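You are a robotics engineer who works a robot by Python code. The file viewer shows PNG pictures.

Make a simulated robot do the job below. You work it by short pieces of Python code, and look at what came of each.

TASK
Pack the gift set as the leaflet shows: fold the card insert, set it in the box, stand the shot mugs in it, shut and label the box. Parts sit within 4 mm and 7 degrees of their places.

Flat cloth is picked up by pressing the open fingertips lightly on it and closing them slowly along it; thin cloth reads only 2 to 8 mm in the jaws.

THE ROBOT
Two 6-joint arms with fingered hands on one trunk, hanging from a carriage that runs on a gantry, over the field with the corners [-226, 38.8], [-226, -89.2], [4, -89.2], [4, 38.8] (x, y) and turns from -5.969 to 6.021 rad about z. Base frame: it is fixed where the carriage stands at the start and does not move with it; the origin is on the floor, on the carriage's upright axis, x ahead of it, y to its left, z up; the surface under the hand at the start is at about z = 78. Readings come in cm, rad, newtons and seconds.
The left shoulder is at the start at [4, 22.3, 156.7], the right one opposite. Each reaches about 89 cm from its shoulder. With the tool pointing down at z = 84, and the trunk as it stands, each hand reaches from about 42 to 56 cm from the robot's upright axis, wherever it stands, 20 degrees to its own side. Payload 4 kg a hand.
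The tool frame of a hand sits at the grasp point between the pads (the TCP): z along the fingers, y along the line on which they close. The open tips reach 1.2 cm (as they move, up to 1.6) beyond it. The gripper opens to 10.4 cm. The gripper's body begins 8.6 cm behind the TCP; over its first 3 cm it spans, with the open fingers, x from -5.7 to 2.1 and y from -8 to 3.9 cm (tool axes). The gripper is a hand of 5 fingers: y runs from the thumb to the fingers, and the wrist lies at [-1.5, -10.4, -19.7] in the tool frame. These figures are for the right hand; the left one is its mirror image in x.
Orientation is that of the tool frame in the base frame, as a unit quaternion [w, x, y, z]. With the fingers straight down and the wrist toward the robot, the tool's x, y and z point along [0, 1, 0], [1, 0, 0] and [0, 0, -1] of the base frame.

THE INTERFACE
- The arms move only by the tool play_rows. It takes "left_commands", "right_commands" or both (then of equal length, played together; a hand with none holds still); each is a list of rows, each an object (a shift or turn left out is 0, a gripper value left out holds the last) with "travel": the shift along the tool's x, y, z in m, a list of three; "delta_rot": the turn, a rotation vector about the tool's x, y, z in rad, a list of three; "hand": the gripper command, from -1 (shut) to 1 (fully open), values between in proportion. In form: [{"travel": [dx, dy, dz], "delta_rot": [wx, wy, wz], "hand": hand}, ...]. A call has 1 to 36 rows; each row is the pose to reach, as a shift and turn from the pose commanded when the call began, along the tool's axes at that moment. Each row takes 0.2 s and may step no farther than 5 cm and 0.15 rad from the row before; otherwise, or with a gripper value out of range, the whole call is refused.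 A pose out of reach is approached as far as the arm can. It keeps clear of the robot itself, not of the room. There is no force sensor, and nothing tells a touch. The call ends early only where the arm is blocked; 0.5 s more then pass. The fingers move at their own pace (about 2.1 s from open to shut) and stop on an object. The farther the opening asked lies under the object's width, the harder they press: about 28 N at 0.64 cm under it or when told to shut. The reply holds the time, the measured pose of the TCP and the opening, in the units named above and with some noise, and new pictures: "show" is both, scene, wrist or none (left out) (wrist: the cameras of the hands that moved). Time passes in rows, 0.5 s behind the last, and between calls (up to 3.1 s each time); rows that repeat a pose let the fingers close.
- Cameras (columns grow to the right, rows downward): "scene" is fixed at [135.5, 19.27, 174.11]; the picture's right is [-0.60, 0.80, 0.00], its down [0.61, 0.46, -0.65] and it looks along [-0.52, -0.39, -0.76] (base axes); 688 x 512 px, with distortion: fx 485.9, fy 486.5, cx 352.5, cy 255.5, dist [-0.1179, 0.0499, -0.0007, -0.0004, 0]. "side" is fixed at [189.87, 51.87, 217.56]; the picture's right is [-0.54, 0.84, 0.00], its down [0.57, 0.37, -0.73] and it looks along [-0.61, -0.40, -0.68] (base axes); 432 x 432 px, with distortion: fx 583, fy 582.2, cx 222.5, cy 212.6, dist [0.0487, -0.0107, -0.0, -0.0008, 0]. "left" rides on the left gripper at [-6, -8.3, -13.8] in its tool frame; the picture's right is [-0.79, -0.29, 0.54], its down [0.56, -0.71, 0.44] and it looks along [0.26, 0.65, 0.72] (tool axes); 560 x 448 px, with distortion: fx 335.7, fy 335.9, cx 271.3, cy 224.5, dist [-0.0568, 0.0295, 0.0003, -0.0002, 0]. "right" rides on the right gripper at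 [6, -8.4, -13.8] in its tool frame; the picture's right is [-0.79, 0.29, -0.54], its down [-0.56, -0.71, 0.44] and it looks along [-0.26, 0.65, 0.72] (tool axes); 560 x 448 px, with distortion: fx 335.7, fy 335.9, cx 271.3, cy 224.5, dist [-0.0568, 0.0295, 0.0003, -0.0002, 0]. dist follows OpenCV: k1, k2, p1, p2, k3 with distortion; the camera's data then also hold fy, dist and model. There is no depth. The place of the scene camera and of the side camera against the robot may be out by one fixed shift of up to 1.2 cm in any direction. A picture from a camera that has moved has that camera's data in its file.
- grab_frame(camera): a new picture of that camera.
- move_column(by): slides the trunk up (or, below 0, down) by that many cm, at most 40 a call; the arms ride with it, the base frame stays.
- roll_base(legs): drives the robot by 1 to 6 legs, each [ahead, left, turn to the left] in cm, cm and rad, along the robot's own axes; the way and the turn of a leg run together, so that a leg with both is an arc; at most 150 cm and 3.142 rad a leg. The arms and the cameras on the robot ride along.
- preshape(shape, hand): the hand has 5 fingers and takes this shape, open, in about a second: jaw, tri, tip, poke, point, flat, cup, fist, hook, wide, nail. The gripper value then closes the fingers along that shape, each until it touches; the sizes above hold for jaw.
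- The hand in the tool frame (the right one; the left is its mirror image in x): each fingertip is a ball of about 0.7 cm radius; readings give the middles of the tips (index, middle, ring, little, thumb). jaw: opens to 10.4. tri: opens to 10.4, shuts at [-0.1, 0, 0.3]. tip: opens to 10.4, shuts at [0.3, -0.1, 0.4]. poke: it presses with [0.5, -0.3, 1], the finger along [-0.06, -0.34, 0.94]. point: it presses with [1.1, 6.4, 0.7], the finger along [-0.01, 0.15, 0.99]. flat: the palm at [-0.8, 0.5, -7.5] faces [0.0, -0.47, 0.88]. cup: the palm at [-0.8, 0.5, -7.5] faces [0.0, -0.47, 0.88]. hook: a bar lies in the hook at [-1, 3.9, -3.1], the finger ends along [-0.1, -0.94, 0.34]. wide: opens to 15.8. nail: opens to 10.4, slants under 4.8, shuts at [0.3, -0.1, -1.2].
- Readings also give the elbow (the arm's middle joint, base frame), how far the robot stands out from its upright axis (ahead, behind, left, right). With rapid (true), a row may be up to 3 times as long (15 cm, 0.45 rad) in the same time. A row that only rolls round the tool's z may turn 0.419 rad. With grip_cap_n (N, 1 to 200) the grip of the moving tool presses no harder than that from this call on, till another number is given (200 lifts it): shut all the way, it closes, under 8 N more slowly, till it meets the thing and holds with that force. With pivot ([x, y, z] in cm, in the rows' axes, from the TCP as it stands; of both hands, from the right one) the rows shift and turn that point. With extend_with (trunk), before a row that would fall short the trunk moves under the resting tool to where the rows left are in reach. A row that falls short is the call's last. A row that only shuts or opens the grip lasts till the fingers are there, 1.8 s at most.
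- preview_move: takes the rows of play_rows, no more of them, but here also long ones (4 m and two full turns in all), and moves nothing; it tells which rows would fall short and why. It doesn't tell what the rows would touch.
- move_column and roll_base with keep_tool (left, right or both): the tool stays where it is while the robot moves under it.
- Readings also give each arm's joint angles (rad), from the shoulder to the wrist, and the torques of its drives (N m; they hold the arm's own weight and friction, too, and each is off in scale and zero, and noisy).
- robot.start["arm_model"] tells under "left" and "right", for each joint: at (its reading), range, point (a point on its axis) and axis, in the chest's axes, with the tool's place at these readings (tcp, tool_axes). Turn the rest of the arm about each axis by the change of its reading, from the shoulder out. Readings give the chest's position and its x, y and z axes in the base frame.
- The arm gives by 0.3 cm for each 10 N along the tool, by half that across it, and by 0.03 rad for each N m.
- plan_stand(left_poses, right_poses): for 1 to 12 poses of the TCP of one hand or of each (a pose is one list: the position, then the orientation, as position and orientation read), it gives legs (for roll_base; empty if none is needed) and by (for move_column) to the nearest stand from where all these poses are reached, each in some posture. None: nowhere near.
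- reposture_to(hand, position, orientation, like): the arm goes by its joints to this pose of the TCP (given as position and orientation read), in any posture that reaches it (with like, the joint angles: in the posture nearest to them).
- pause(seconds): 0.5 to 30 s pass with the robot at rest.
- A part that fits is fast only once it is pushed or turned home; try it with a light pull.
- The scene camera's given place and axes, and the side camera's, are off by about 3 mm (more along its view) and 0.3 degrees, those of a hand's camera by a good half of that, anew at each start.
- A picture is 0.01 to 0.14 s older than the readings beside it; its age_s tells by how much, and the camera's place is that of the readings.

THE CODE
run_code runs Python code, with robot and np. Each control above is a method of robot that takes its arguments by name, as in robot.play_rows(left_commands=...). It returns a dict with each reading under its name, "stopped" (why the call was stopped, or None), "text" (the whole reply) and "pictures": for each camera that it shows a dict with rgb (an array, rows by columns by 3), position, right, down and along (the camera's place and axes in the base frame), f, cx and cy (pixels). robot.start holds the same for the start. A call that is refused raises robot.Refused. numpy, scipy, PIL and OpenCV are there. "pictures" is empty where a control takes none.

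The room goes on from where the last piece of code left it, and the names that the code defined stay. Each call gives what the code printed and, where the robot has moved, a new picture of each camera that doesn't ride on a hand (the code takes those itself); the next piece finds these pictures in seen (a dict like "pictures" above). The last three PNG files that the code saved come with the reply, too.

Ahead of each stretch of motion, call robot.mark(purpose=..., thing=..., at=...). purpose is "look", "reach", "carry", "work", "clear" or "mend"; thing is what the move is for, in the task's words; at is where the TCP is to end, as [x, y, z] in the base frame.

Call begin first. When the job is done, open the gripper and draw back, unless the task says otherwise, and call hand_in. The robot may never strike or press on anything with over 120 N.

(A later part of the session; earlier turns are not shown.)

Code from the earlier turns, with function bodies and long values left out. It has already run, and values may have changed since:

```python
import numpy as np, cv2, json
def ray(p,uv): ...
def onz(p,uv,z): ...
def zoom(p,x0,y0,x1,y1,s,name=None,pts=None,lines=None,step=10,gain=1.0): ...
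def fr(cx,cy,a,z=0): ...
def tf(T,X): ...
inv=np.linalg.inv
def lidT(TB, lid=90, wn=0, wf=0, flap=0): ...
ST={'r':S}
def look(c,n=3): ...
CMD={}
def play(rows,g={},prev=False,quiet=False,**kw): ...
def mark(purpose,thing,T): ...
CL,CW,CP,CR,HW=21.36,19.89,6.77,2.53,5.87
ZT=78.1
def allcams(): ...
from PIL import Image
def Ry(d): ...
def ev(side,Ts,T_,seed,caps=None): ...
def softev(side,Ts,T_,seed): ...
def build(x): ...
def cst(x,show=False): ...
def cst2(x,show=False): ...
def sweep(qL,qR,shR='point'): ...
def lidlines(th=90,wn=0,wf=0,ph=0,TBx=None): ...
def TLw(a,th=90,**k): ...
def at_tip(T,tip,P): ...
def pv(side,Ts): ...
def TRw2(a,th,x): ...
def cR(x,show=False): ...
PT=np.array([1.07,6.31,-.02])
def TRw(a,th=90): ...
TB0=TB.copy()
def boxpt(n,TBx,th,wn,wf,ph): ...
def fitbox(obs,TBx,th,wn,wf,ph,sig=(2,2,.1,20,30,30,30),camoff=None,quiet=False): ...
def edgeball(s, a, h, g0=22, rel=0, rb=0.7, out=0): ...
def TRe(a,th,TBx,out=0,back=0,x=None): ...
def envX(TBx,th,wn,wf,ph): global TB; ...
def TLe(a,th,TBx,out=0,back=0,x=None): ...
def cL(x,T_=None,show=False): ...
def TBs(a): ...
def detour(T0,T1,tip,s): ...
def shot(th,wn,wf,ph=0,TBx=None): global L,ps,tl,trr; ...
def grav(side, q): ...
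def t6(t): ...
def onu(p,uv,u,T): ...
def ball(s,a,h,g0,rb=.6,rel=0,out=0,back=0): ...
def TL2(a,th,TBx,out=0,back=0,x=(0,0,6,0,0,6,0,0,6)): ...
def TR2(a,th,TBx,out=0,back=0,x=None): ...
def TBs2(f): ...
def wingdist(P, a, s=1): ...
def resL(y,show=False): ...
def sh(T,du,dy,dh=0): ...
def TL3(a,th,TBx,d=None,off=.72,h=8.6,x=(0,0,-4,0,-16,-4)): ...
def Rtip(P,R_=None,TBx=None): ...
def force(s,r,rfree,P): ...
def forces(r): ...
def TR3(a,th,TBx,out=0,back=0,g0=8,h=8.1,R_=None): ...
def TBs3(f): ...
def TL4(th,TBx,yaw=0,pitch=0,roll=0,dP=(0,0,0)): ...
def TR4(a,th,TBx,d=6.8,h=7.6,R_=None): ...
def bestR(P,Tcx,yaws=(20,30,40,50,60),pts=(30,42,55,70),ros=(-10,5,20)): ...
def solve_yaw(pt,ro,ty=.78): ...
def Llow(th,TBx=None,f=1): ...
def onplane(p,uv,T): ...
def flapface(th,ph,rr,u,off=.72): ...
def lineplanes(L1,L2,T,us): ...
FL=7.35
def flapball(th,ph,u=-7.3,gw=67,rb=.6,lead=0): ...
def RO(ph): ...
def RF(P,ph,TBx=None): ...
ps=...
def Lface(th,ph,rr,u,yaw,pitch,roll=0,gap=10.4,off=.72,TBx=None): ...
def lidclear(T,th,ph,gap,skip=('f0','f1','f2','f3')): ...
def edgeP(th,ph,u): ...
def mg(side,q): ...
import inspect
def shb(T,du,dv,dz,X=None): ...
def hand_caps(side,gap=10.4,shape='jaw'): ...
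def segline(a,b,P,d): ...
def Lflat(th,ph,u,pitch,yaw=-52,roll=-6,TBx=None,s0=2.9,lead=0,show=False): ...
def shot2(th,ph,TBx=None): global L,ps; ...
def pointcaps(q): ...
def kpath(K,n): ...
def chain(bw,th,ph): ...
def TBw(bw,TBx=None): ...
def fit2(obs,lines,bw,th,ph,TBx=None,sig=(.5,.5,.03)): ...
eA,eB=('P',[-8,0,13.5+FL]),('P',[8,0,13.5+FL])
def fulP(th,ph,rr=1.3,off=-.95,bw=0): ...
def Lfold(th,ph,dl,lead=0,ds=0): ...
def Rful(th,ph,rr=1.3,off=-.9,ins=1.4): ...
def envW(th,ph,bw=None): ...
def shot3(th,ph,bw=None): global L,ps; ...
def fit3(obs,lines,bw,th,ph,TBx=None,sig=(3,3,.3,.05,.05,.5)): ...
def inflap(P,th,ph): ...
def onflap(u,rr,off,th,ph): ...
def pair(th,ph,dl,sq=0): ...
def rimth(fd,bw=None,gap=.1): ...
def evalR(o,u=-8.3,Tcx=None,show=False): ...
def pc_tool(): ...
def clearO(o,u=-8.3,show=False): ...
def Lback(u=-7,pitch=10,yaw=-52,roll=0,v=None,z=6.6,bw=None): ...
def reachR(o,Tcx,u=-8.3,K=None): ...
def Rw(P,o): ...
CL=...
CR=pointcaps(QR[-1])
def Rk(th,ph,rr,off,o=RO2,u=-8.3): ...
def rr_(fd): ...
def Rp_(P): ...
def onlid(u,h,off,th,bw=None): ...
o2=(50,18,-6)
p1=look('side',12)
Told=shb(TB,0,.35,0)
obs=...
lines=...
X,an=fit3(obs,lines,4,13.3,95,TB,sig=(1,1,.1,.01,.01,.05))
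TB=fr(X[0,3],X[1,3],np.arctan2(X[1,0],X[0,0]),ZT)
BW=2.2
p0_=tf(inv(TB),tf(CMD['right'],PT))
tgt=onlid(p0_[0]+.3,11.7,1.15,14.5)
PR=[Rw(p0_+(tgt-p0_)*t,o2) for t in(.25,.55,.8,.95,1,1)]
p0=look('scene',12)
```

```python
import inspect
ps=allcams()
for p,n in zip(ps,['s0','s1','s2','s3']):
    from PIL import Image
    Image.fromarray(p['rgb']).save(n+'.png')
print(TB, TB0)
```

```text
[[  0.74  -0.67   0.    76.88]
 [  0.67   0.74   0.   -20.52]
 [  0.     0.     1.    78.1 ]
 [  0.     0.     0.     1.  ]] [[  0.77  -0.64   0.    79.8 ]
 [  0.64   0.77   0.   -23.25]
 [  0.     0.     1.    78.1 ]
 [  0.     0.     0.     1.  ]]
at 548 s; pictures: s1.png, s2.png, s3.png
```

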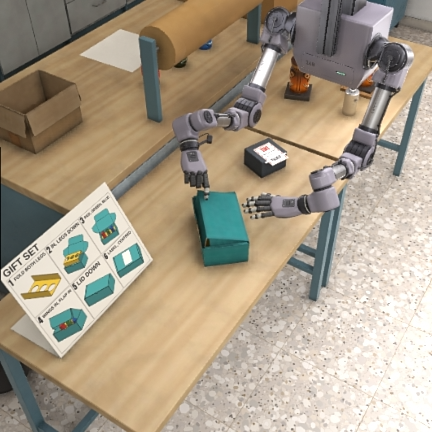

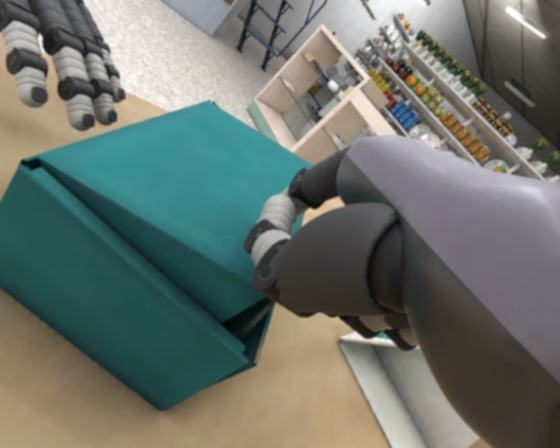

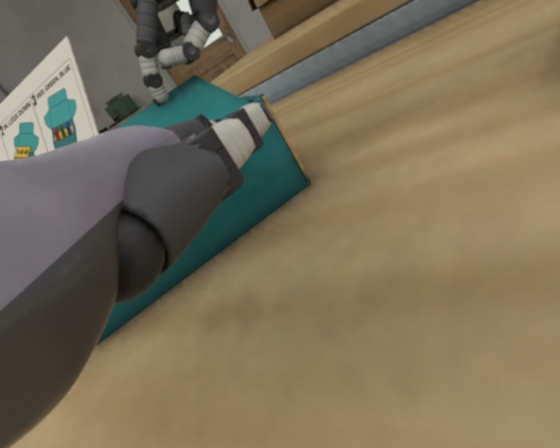

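```python
print(eA,eB,BW,FL)
ps[0]=look('scene',6)
zoom(ps[0],290,185,430,350,7,'a.png',step=10,gain=1.2)
zoom(ps[2],0,70,330,430,3,'b.png',step=20,gain=1.6)
zoom(ps[1],175,165,275,280,9,'c.png',step=10,gain=1.3)
r=ST['r'];print(r['text'])
```

```text
('P', [-8, 0, 20.85]) ('P', [8, 0, 20.85]) 2.2 7.35
time: 547.9
left_position: [60.7, -12.08, 79.91]
left_orientation: [0.2, 0.958, 0.201, -0.03]
left_finger_gap: 9.62
left_shape: flat
left_fingertips: [[-1.45, 9.61, -2.5], [0.97, 10.59, -2.0], [3.54, 9.71, -2.41], [5.88, 7.49, -3.63], [-4.11, 5.74, -4.72]]
left_joint angles: [0.431, -0.002, 0.0, 1.525, 0.944, -1.489, -0.901]
left_joint torques: [14.62, -0.88, 1.58, 8.48, 0.59, 0.01, 0.16]
left_elbow: [25.58, 3.06, 89.73]
right_position: [71.28, -34.0, 88.96]
right_orientation: [0.105, 0.33, 0.928, 0.134]
right_finger_gap: 9.59
right_shape: point
right_fingertips: [[1.0, 4.43, 0.55], [-0.95, -0.8, -5.7], [-2.64, -1.01, -6.25], [-4.24, -1.1, -6.73], [1.83, 3.12, -2.72]]
right_joint angles: [0.682, -0.047, 0.0, 1.405, 0.635, -1.361, -0.848]
right_joint torques: [15.93, -0.1, -0.31, 5.89, -0.66, -0.13, 0.06]
right_elbow: [30.39, -40.5, 95.26]
right joints allow a turn about the tool's z of: [0.873, -1.047]
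trunk travel left (down, up): [-37.2, 42.8]
robot x, y, heading: [3.75, -18.37, -0.049]
stands out: [72.5, 9.4, 30.9, 30.3]
chest position: [3.46, -18.24, 119.91]
chest axes: [[0.9989, -0.0473, 0.0004], [0.0473, 0.9989, 0.0], [-0.0004, 0.0001, 1.0]]
at 548 s; pictures: a.png, b.png, c.png
```

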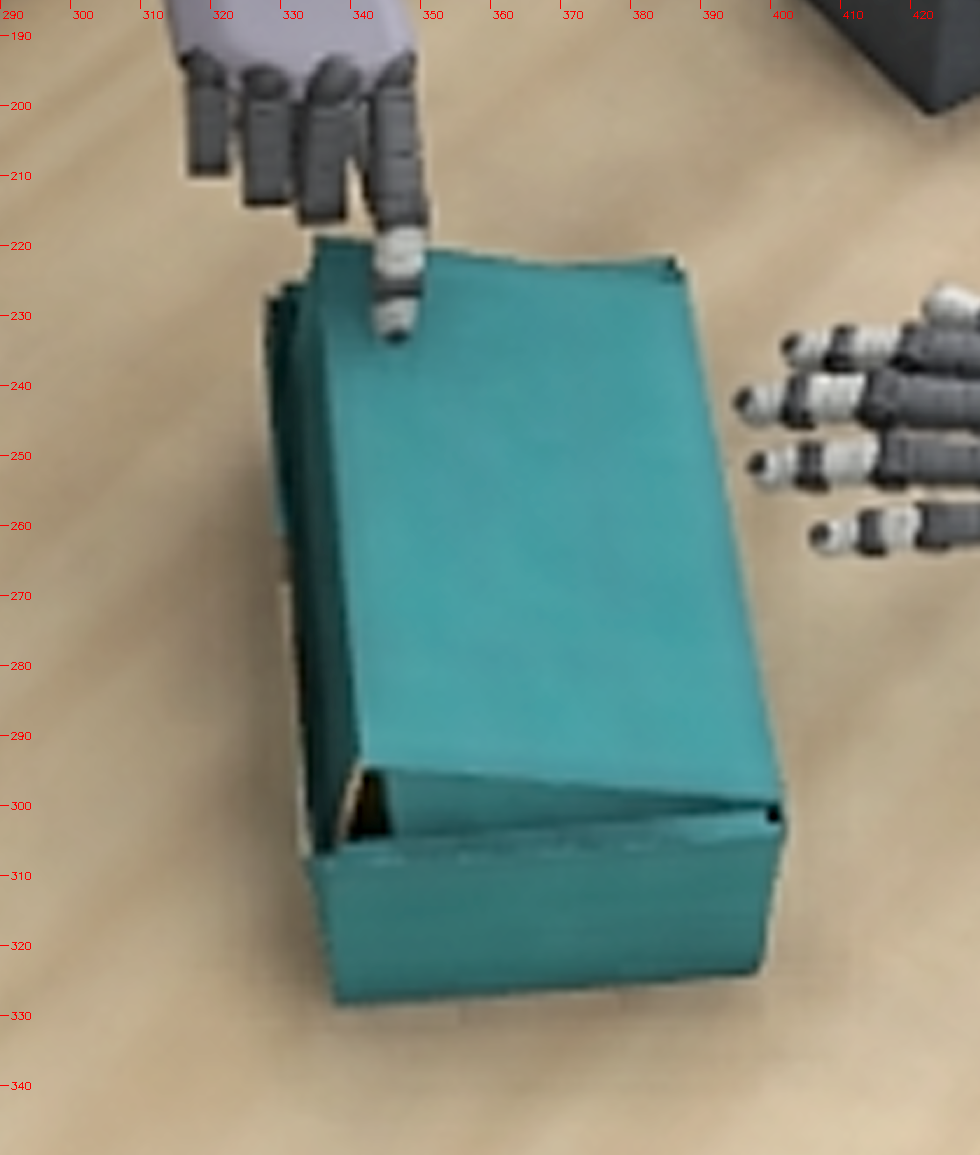

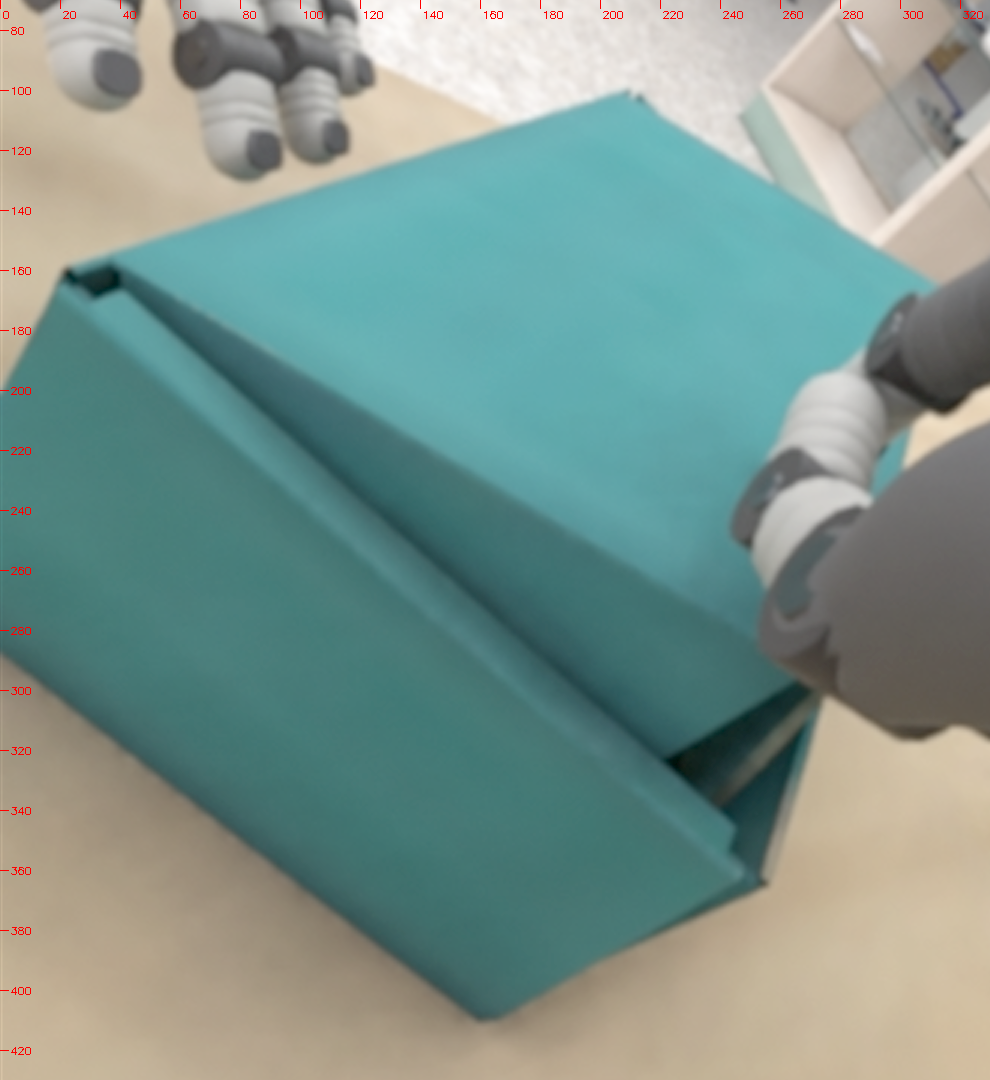

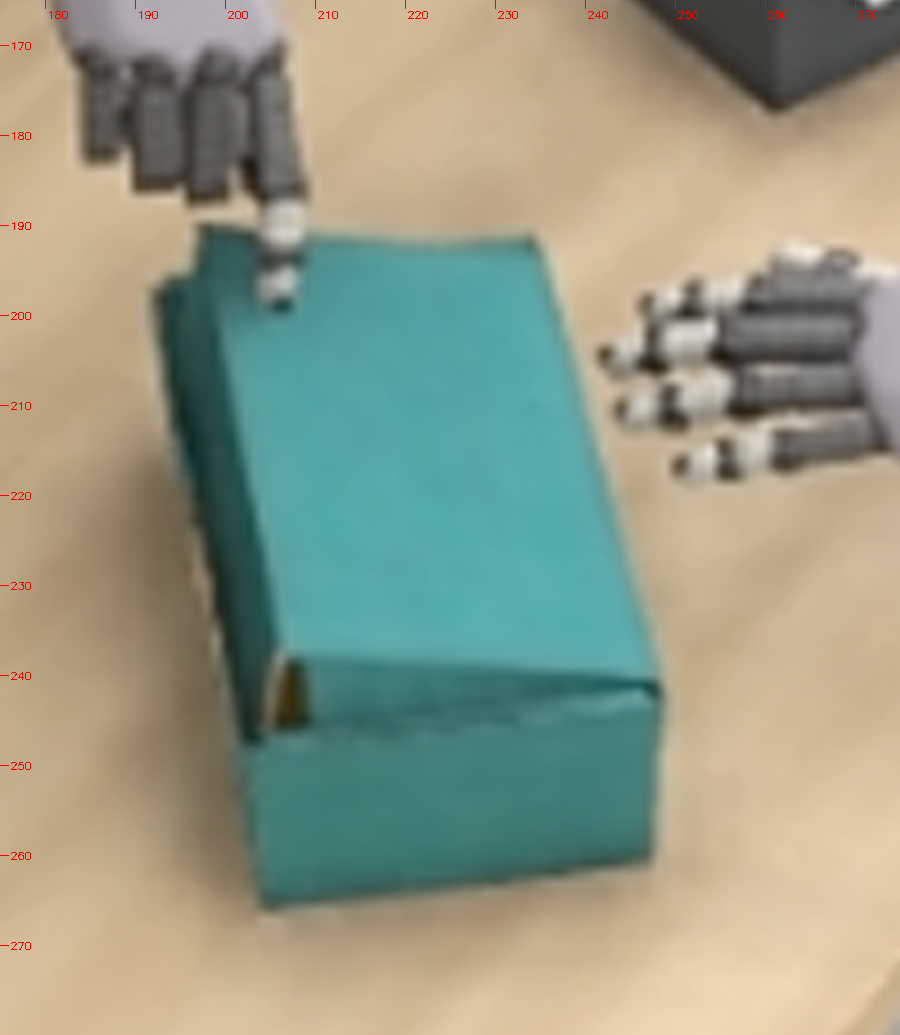

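```python
obs=[(ps[0],('B',[12.35,-6.95,0]),(337.8,328.8)),(ps[0],('B',[12.35,6.95,0]),(398.4,324)),(ps[0],('L',[11.28,0,13.5]),(341.5,294.6)),(ps[0],('L',[-11.28,0,13.5]),(335,218.7)),
(ps[0],('B',[12.35,6.95,8.23]),(402.3,303)),
(ps[2],('B',[-12.35,-6.95,0]),(162.5,410.5)),(ps[2],('B',[-12.35,-6.95,8.23]),(248,362.5)),(ps[2],('B',[-12.35,6.95,8.23]),(20,164)),(ps[2],('L',[11.28,0,0]),(210,100.5)),(ps[2],('L',[-11.28,0,0]),(36,158))]
lines=[(ps[2],('B',[-12.35,-6.95,0]),('B',[-12.35,6.95,0]),(0,287)),(ps[2],('L',[-11.28,0,0]),('L',[-11.28,0,13.5]),(250,281)),(ps[2],('P',[-10.7,0,13.5]),('P',[-10.7,0,20.85]),(255,318))]
X,(bw,th,ph)=fit3(obs,lines,2,14.5,97)
TBold=TB.copy()
TB=fr(X[0,3],X[1,3],np.arctan2(X[1,0],X[0,0]),ZT);print(TB)
shot3(th,ph,bw)
```

```text
code351:14: RuntimeWarning: invalid value encountered in divide
  i=[j for j,c in enumerate(cams) if c is p][0];A,B=pt(n1,T,x,i),pt(n2,T,x,i);U=proj(p,np.linspace(A,B,21));k=min(19,np.linalg.norm((U[1:]+U[:-1])/2-uv,axis=1).argmin());t=U[k+1]-U[k];t/=np.linalg.norm(t);w=np.array(uv)-U[k]
res [ 0.7 -0.7  0.2  0.2  0.3 -0.9 -0.9 -0.4 -1.2  0.9 -0.   0.5 -0.6 -2.2  0.   1.  -0.4 -0.2  1.2 -1.  -0.1 -0.8  0. ] 
d [-2.11 -0.87] [ 0.  -0.7 -0.3] bw,th,ph [  1.2  14.5 102.7] chain [[7.07, 8.27], [-6.01, 11.64], [-6.22, 4.29]] 
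corner z NF NB FF FB [0.21 0.03 0.34 0.16] from start [-3.91  0.67] 42.1
[[  0.74  -0.67   0.    75.89]
 [  0.67   0.74   0.   -22.58]
 [  0.     0.     1.    78.1 ]
 [  0.     0.     0.     1.  ]]
left tips [[-7.5, 10.7, 7.9], [-5.7, 8.9, 7.4], [-2.9, 8.9, 7.1], [0.1, 10.5, 7.1], [-8.4, 15.7, 8.8]] right [-6.89 -3.71 11.65]
[[-1.45, 9.61, -2.5], [0.97, 10.59, -2.0], [3.54, 9.71, -2.41], [5.88, 7.49, -3.63], [-4.11, 5.74, -4.72]] [1.0, 4.43, 0.55]
left dt [ 0.24 -0.3  -0.14  0.01 -0.03  0.02] F on thing (box axes) [-0.2 -0.6 -0.3]
right dt [-4.04  1.46 -3.21 -0.74 -0.69 -0.06] F on thing (box axes) [ 1.4 -1.  -7.1]
at 548 s; pictures: a.png, b.png, c.png
```

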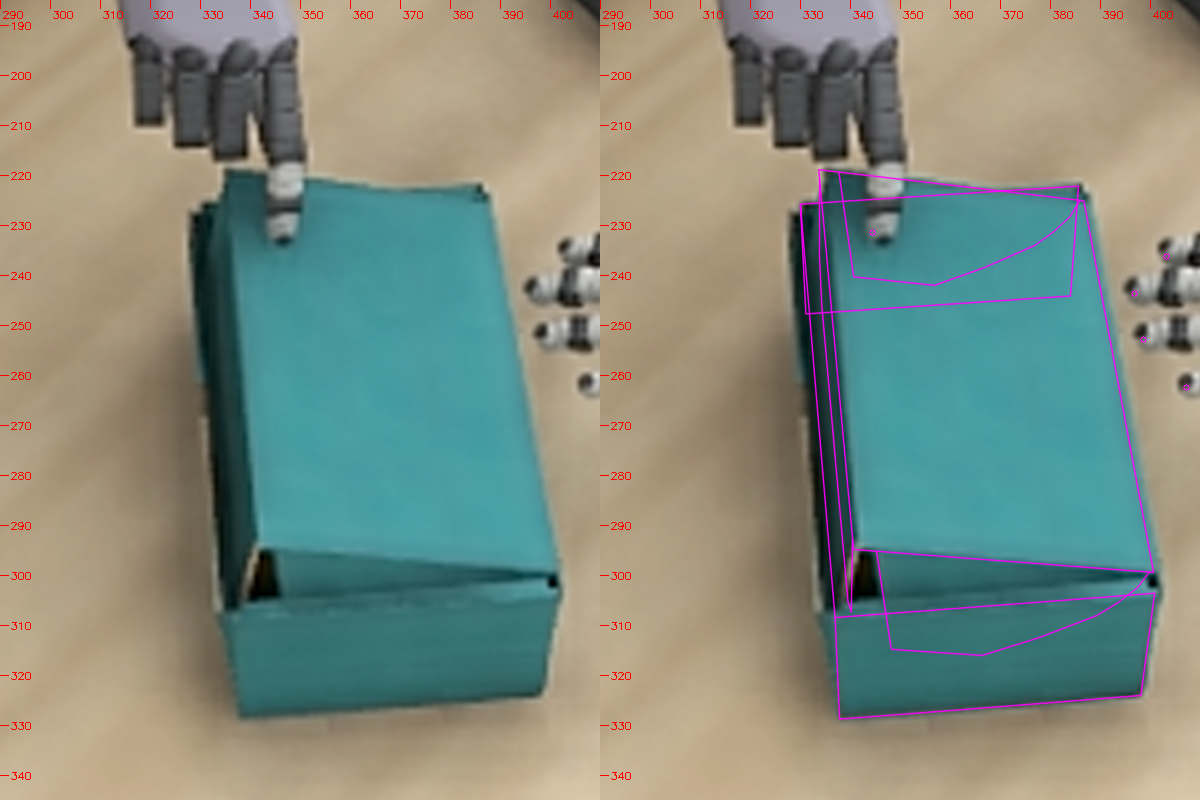

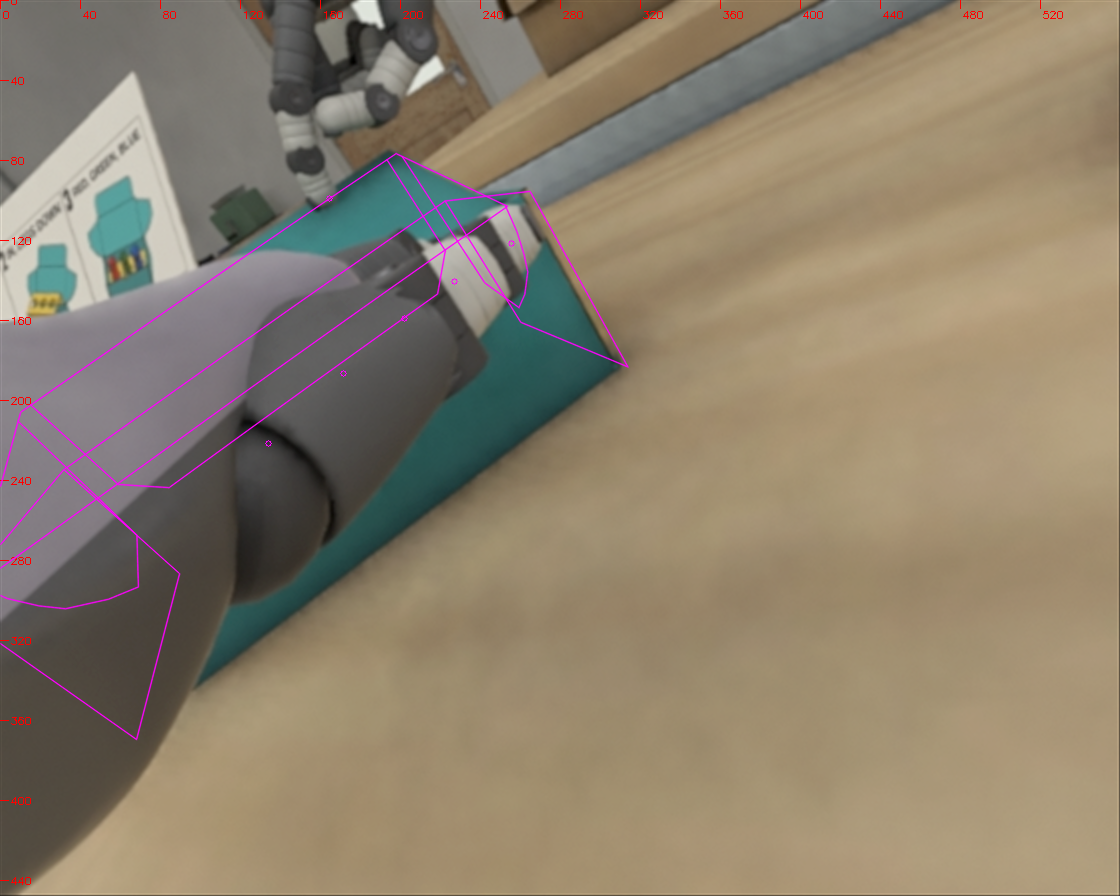

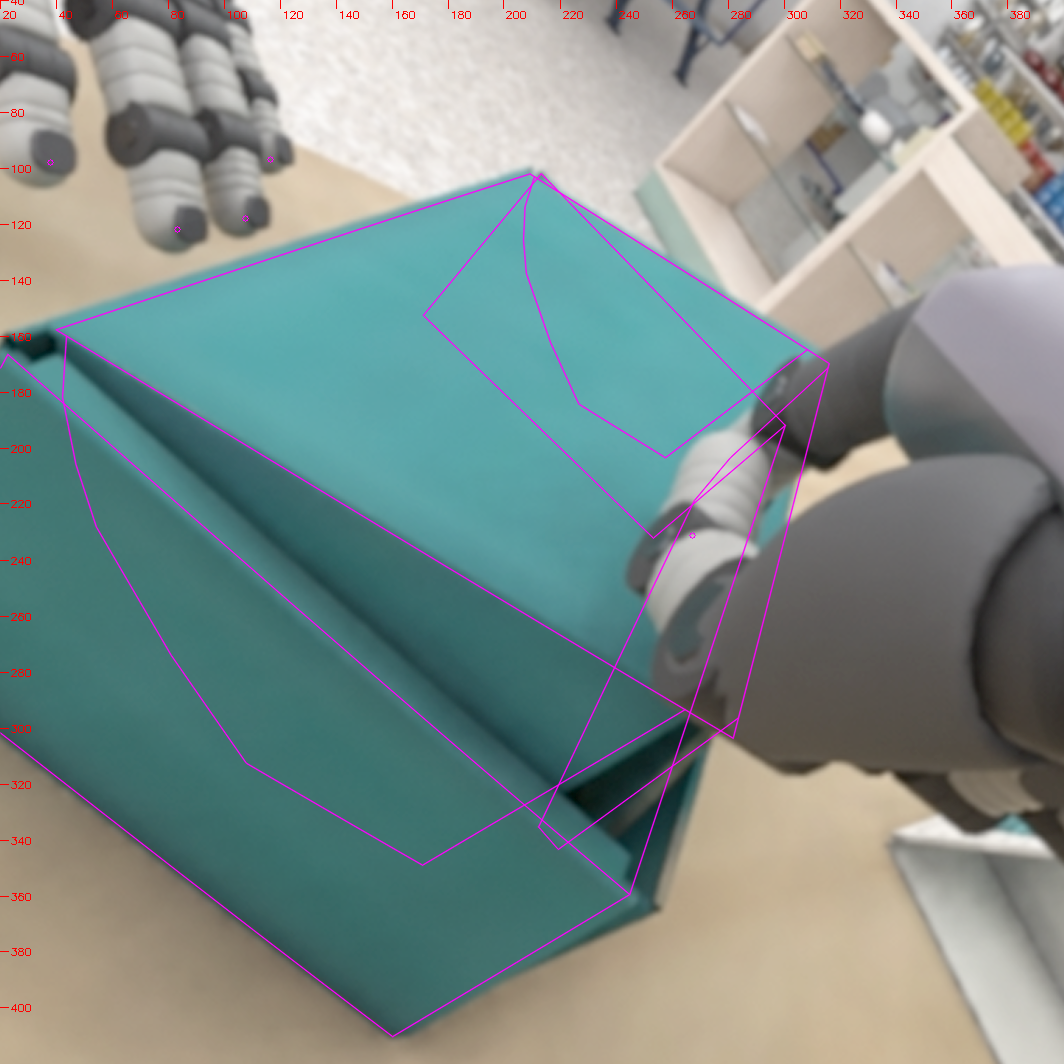

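```python
ps[0]=look('scene',12);ps[2]=look('right',6);ps[1]=look('side',8)
a=zoom(ps[0],325,285,360,320,24,None,step=5,gain=1.9);b=zoom(ps[0],320,210,355,245,24,None,step=5,gain=1.9)
Image.fromarray(np.hstack([a,b])).save('a.png')
zoom(ps[2],200,270,300,380,10,'b.png',step=10,gain=2.4)
zoom(ps[1],195,230,220,255,36,'c.png',step=5,gain=1.9)
```

```text
at 548 s; pictures: a.png, b.png, c.png
```

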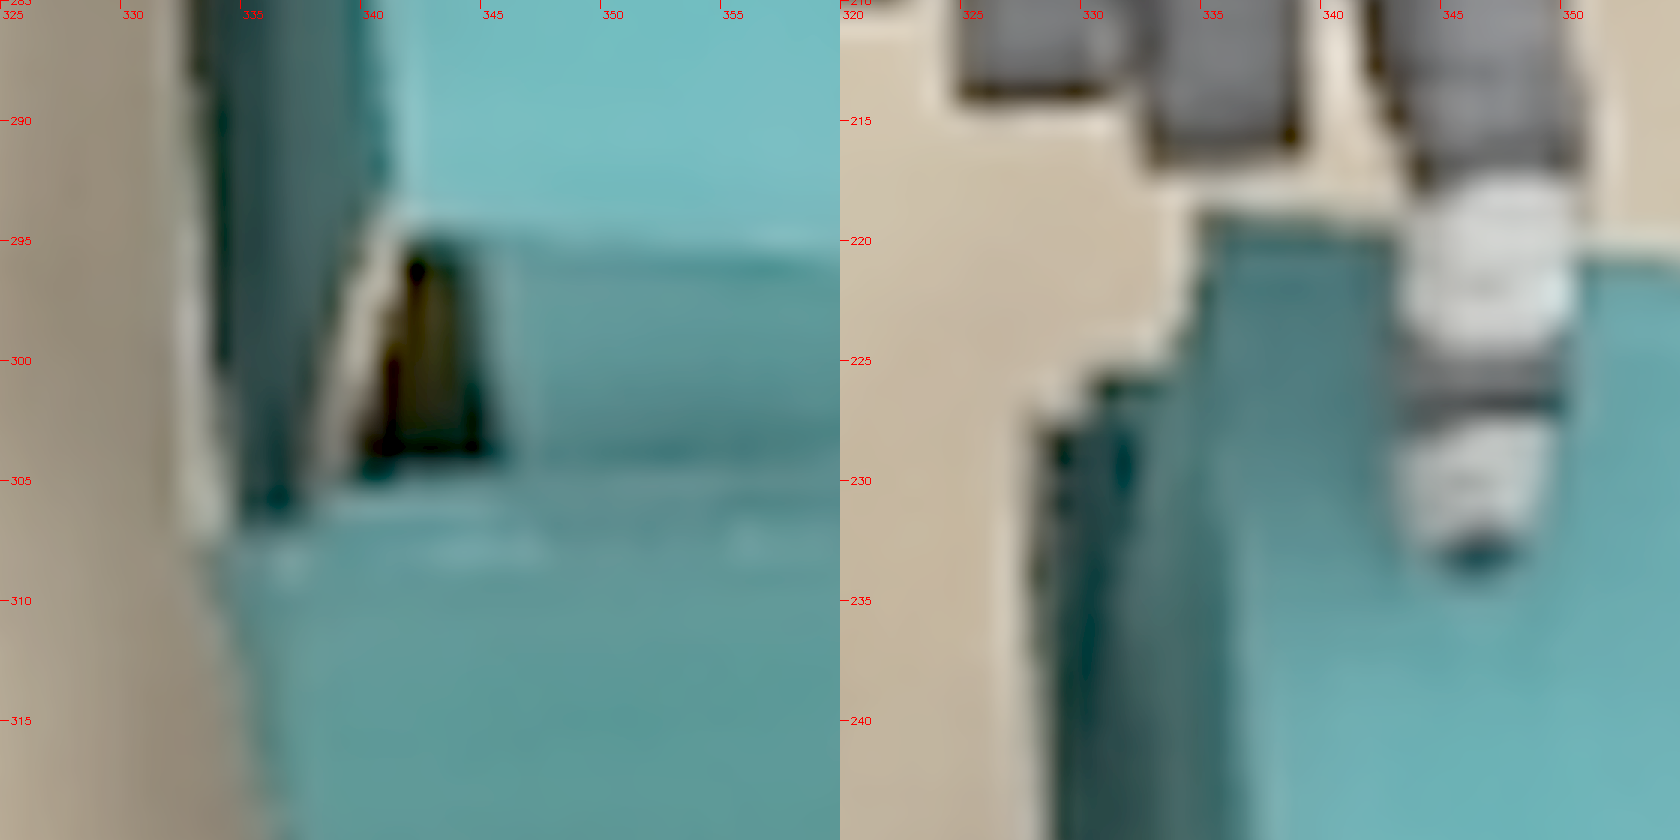

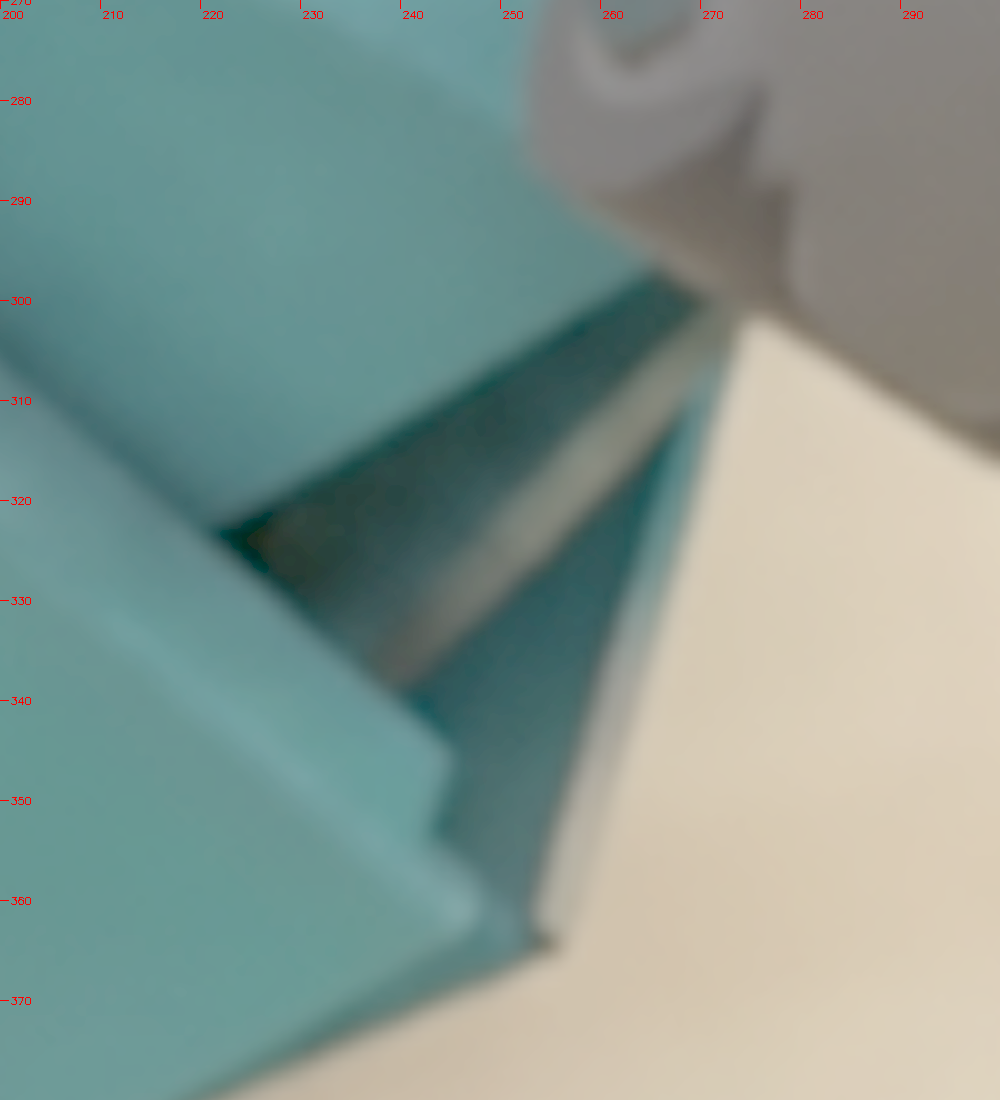

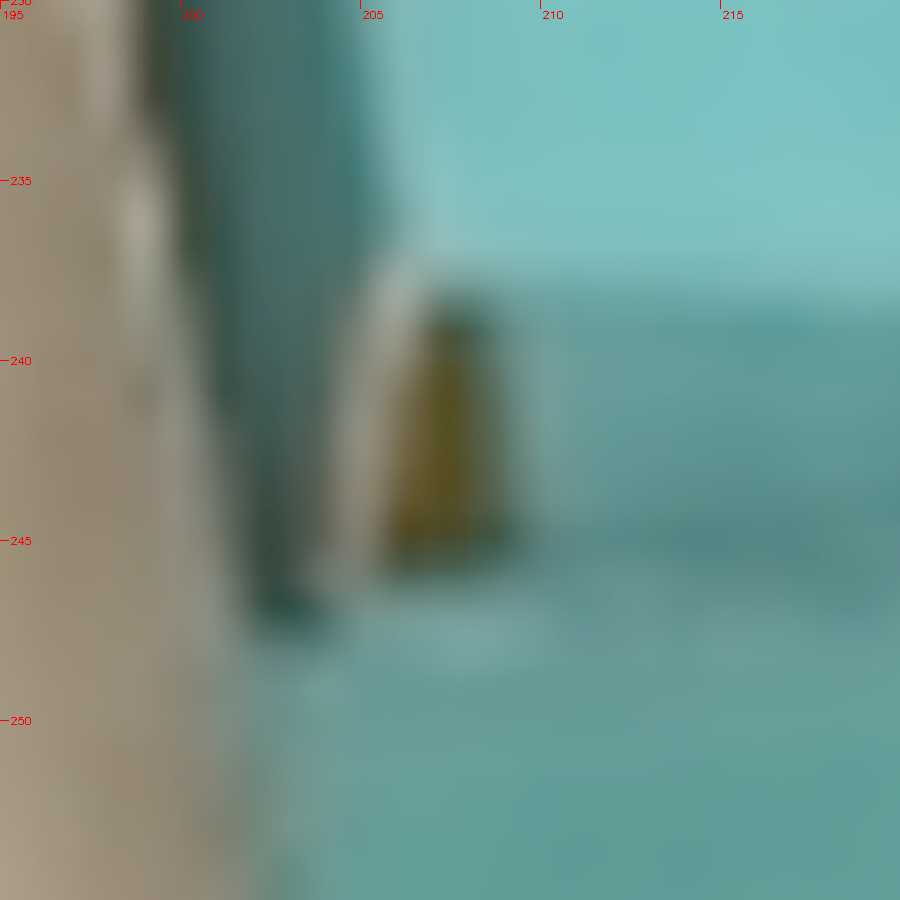

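```python
obs=[(ps[0],('B',[12.35,-6.95,0]),(337.8,328.8)),(ps[0],('B',[12.35,6.95,0]),(398.4,324)),(ps[0],('L',[11.28,0,13.5]),(341.5,294.6)),(ps[0],('L',[-11.28,0,13.5]),(335,218.9)),
(ps[0],('B',[12.35,6.95,8.23]),(402.3,303)),(ps[0],('B',[-12.35,-6.95,8.23]),(330.2,225.6)),
(ps[2],('B',[-12.35,-6.95,0]),(162.5,410.5)),(ps[2],('B',[-12.35,-6.95,8.23]),(248,362.5)),(ps[2],('B',[-12.35,6.95,8.23]),(20,164)),(ps[2],('L',[11.28,0,0]),(210,100.5)),(ps[2],('L',[-11.28,0,0]),(36,158))]
fN=(('P',[-10.7,0,13.5]),('P',[-10.7,0,20.85]));fF=(('P',[10.7,0,13.5]),('P',[10.7,0,20.85]))
lines=[(ps[2],('B',[-12.35,-6.95,0]),('B',[-12.35,6.95,0]),(0,287)),(ps[2],('L',[-11.28,0,0]),('L',[-11.28,0,13.5]),(250,281)),
(ps[2],*fN,(265,307)),(ps[2],*fN,(241,335)),(ps[0],*fF,(340.3,297.5)),(ps[0],*fF,(338.6,303))]
X,(bw,th,ph)=fit3(obs,lines,2,14.5,97,sig=(3,3,.3,.003,.003,.1))
TB=fr(X[0,3],X[1,3],np.arctan2(X[1,0],X[0,0]),ZT);print(TB)
def inbox(p,uv,axis,val):
    o=tf(inv(TB),np.array(p['position'],float));d=ray(p,uv);d=np.array(d[1] if isinstance(d,tuple) else d)@TB[:3,:3]
    return o+d*(val-o[axis])/d[axis]
print('scene cam',tf(inv(TB),np.array(ps[0]['position'],float)),'side',tf(inv(TB),np.array(ps[1]['position'],float)),'right',tf(inv(TB),np.array(ps[2]['position'],float)))
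for uv in [(333.7,307.3),(328.2,227.5)]:print('front wall top',inbox(ps[0],uv,2,8.23))
print(inbox(ps[2],(255,364),2,8.23),inbox(ps[2],(248,362.5),2,8.23))
for uv in [(340.3,297.5),(338.6,303)]:print('flap far',inbox(ps[0],uv,0,10.7))
for uv in [(265,307),(241,335)]:print('flap near',inbox(ps[2],uv,0,-10.7))
for uv in [(342,300),(344.5,300)]:print('deck',inbox(ps[0],uv,2,4.35))
```

```text
res [ 0.5 -0.3 -0.2 -0.1  0.2 -0.5 -1.  -0.8 -2.2  1.   0.2  0.1 -1.6  0.5 -1.3 -1.8  1.   0.8 -1.5 -0.3  0.8 -2.3 -0.2 -0.5  2.9  0.1 -0.1  1. ] 
d [-0.05  0.02] [-0.  -0.1 -0.1] bw,th,ph [ 1.9 14.8 96.8] chain [[7.17, 8.27], [-5.88, 11.71], [-6.9, 4.43]] 
corner z NF NB FF FB [0.04 0.02 0.07 0.04] from start [-3.96  0.65] 42.1
[[  0.74  -0.67   0.    75.84]
 [  0.67   0.74   0.   -22.6 ]
 [  0.     0.     1.    78.1 ]
 [  0.     0.     0.     1.  ]]
scene cam [71.43 -8.93 95.09] side [133.88 -21.06 138.62] right [-24.15   0.16  20.78]
front wall top [12.05 -7.63  8.23]
front wall top [-11.74  -7.44   8.23]
[-12.08  -7.65   8.23] [-12.32  -7.22   8.23]
flap far [10.7  -6.07  9.78]
flap far [10.7  -6.48  7.77]
flap near [-10.7   -5.91  10.38]
flap near [-10.7   -6.49   7.8 ]
deck [ 7.57 -5.56  4.35]
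deck [ 7.62 -4.99  4.35]
at 548 s; pictures: none, as the robot has not moved
```

```python
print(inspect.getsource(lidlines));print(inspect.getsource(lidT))
L=lidlines(14.8,90,90,96.8,TBw(1.9))
for l in L: print(tf(inv(TB),np.array(l)).round(2).tolist())
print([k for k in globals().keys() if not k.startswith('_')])
```

```text
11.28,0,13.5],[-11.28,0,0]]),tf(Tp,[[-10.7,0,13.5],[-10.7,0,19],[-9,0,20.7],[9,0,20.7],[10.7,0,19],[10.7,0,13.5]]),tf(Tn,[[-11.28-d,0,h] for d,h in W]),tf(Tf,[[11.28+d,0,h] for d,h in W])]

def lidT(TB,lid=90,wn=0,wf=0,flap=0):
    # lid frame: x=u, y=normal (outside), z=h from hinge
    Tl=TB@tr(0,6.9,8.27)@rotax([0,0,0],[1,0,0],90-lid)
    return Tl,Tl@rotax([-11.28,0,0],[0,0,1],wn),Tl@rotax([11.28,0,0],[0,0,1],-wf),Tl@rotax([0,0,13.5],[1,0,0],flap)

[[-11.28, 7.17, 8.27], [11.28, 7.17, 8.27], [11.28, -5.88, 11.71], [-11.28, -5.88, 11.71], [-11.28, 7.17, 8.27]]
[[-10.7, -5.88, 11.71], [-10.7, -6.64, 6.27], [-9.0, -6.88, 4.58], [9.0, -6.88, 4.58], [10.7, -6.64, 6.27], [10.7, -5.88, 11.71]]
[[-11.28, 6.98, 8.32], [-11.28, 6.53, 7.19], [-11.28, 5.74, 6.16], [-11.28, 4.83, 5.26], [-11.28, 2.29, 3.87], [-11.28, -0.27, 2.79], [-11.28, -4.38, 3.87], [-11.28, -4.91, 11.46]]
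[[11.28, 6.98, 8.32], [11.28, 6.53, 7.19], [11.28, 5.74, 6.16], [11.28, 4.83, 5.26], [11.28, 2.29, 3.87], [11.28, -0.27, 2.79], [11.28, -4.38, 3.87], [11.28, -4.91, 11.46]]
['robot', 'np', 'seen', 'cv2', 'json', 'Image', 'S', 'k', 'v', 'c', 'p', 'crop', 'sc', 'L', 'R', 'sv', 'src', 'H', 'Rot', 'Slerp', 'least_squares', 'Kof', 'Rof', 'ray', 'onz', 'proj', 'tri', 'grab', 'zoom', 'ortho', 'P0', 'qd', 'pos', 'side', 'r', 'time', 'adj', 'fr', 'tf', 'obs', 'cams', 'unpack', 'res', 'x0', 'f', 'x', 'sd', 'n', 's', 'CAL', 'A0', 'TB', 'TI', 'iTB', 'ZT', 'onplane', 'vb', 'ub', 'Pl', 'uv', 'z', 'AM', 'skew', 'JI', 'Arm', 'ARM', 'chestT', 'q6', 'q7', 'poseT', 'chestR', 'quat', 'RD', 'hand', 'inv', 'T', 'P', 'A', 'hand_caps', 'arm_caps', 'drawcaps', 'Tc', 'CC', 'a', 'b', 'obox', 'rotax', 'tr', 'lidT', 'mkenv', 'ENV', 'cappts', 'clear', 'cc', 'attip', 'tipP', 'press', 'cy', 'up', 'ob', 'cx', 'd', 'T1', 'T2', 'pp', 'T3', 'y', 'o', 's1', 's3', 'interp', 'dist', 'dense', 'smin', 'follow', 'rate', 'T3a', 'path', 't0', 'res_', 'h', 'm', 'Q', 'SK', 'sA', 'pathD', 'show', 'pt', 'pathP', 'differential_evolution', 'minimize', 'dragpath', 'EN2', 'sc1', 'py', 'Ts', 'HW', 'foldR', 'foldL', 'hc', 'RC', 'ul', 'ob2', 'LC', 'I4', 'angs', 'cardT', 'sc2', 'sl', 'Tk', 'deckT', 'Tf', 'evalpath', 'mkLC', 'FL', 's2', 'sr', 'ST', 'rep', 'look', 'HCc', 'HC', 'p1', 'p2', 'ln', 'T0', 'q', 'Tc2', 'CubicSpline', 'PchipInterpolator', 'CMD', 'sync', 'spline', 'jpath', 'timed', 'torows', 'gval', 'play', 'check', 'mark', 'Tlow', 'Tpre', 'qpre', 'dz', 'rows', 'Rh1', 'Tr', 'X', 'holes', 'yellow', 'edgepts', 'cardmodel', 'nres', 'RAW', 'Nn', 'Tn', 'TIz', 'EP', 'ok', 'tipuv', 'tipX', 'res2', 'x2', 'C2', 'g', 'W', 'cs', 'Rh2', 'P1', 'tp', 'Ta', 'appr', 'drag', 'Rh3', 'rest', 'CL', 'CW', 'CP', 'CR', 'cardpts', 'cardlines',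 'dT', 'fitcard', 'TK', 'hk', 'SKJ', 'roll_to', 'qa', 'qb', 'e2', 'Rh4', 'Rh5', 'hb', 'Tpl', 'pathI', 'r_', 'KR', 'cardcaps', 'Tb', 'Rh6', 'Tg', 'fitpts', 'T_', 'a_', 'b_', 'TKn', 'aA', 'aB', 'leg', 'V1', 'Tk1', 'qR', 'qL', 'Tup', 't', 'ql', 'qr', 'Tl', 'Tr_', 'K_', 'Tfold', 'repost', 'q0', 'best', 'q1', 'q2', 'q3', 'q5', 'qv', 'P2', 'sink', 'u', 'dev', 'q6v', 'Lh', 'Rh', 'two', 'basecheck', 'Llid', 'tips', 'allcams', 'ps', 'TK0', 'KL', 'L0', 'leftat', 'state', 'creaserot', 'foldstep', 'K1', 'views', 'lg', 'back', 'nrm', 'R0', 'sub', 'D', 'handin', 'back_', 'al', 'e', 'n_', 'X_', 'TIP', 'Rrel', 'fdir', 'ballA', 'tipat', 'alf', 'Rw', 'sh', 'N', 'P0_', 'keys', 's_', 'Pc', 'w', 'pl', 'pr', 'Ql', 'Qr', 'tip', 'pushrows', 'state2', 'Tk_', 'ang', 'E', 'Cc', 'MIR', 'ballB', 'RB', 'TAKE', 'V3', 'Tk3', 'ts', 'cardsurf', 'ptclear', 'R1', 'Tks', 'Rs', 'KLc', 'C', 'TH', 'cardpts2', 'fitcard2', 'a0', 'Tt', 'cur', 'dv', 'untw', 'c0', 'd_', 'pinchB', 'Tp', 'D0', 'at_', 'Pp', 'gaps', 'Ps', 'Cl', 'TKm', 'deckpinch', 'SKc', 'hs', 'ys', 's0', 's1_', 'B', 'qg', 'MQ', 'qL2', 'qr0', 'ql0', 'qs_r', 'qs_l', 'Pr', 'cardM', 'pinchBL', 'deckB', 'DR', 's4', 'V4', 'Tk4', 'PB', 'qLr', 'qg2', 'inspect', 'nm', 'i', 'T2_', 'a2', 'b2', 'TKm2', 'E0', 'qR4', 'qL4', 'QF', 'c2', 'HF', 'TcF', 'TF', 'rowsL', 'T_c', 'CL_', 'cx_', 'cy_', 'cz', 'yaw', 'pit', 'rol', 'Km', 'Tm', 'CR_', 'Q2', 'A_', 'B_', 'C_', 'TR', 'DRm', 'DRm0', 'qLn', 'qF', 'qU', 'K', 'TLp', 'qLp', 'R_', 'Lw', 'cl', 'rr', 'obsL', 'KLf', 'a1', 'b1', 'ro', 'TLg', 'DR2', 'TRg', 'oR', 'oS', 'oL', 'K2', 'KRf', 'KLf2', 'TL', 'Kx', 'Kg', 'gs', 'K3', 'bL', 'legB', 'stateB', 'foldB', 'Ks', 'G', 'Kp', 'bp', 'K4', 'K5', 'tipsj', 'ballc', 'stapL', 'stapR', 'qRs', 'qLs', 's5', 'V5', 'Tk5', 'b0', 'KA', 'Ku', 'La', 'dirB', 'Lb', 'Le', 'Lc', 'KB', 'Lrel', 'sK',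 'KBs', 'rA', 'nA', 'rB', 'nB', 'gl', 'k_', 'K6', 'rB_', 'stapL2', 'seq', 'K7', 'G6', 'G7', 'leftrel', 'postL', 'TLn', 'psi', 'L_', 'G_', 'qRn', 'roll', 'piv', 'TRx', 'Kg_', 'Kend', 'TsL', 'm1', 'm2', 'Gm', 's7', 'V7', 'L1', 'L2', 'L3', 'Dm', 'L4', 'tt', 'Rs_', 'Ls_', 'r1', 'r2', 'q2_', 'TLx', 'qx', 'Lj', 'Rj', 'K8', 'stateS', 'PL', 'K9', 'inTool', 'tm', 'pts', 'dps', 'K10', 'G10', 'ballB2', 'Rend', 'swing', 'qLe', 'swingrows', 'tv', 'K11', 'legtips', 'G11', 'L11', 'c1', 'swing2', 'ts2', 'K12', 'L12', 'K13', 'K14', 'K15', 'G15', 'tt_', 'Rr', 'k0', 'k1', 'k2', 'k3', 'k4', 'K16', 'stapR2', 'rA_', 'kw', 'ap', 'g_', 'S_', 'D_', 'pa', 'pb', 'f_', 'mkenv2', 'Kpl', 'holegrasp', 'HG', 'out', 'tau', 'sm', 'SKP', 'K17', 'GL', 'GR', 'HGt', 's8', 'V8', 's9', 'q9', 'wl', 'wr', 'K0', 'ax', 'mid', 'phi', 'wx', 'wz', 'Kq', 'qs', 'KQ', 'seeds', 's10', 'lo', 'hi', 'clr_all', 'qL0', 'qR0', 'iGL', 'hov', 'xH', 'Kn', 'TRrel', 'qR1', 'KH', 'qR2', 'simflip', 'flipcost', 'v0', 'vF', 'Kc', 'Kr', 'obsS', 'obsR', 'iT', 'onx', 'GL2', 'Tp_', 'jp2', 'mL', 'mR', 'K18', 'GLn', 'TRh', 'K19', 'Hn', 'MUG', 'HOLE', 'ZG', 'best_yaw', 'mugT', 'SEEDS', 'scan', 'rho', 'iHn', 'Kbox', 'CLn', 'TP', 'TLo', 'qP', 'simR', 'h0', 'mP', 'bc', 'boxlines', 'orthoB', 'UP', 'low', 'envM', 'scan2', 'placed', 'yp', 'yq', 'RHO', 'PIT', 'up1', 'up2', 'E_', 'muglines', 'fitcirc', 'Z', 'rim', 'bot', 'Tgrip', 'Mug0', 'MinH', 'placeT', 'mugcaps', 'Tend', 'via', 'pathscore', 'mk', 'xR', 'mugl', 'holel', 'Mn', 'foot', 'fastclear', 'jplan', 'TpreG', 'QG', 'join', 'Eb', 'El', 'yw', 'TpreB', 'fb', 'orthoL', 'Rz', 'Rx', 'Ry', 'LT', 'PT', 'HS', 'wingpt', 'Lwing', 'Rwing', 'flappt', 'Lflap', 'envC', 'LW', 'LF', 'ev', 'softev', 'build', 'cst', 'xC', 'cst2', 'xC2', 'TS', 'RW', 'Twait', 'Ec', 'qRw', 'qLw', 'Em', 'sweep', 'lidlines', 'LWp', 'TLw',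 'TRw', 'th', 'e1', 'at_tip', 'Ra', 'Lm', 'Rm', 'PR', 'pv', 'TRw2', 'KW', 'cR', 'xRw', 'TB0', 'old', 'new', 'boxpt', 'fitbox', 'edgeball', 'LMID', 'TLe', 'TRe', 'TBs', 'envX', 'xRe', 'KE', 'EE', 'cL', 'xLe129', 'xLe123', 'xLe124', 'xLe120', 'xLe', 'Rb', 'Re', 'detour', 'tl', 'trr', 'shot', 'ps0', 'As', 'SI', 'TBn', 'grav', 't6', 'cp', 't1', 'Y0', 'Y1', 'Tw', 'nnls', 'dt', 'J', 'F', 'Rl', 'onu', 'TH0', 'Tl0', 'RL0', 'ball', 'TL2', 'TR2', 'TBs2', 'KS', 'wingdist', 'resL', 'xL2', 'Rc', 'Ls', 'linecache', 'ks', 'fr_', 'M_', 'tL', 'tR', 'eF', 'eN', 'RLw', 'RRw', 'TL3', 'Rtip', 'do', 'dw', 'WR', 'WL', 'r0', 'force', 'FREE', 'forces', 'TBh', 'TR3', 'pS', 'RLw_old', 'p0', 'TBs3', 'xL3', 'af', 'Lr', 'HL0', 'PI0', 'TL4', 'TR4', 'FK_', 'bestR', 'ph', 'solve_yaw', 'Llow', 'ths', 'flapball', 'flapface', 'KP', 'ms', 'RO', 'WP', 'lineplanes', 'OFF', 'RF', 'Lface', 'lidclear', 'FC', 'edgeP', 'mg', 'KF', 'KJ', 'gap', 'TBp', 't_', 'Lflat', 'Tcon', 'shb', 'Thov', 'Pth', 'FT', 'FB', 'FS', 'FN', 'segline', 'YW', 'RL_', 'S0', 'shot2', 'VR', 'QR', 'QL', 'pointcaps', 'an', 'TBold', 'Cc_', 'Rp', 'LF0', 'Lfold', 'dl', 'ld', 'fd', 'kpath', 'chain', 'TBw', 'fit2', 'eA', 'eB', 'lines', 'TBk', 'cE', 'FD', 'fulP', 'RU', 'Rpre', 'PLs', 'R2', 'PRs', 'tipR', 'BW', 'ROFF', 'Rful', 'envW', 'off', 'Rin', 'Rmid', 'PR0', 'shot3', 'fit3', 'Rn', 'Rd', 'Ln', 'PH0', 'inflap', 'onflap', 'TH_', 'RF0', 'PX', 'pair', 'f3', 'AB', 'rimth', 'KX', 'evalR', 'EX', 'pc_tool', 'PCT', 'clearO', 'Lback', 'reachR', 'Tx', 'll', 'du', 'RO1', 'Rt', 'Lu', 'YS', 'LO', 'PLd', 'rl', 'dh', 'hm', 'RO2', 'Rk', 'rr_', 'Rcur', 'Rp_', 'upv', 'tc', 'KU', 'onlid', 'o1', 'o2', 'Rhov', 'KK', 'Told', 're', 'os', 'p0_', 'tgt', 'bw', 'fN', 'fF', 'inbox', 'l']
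at 548 s; pictures: none, as the robot has not moved
```

```python
def avg(c,n):
    A=[];
    for i in range(n):
        p=look(c,1);A.append(p['rgb'].astype(float))
    p=dict(p);p['f32']=np.mean(A,0);p['rgb']=np.clip(p['f32']+.5,0,255).astype(np.uint8);return p
pS=avg('scene',24)
Ld=[tf(TB,[[-10.9,-5.98+s,4.35],[10.9,-5.98+s,4.35]]) for s in (0,-.9)]+[tf(TB,[[-10.9,-7,4.35],[-10.9,-5,4.35]])]+lidlines(14.8,90,90,96.8,TBw(1.9))[1:2]
a=zoom(pS,322,220,346,256,24,None,step=5,gain=2.6);b=zoom(pS,322,220,346,256,24,None,lines=Ld,step=5,gain=2.6)
im=pS['f32'];yel=(im[...,0]+1)/(im[...,2]+1)
p2=dict(pS);p2['rgb']=np.clip(np.dstack([yel*160]*3),0,255).astype(np.uint8)
c=zoom(p2,322,220,346,256,24,None,lines=Ld,step=5)
Image.fromarray(np.hstack([a,b,c])).save('a.png')
print(im[228:246,328:337].round().astype(int).tolist()[6:14])
```

```text
[[[43, 44, 32], [21, 31, 27], [6, 20, 19], [3, 20, 20], [19, 41, 41], [27, 53, 53], [23, 52, 51], [19, 51, 50], [24, 62, 62]], [[60, 62, 50], [21, 33, 28], [3, 18, 17], [6, 23, 23], [22, 43, 43], [24, 50, 49], [21, 49, 49], [17, 48, 48], [21, 58, 59]], [[65, 68, 55], [15, 28, 23], [1, 17, 16], [4, 21, 21], [20, 41, 41], [23, 48, 47], [20, 48, 47], [17, 47, 47], [20, 57, 58]], [[66, 68, 55], [17, 29, 24], [1, 16, 15], [5, 21, 21], [17, 36, 35], [21, 44, 43], [22, 48, 47], [18, 47, 47], [21, 58, 59]], [[89, 90, 76], [17, 28, 23], [1, 15, 14], [5, 21, 21], [16, 34, 34], [19, 42, 41], [22, 48, 47], [17, 46, 46], [18, 55, 56]], [[91, 92, 77], [17, 28, 22], [2, 16, 14], [7, 22, 22], [14, 32, 31], [19, 41, 40], [22, 47, 46], [17, 45, 45], [18, 54, 55]], [[99, 99, 84], [19, 29, 23], [3, 17, 16], [7, 22, 22], [12, 29, 29], [17, 38, 37], [22, 46, 45], [17, 45, 44], [19, 55, 55]], [[105, 103, 88], [20, 29, 23], [5, 19, 18], [9, 24, 23], [11, 28, 27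], [16, 36, 35], [21, 45, 44], [17, 44, 44], [18, 53, 54]]]
at 548 s; pictures: a.png
```

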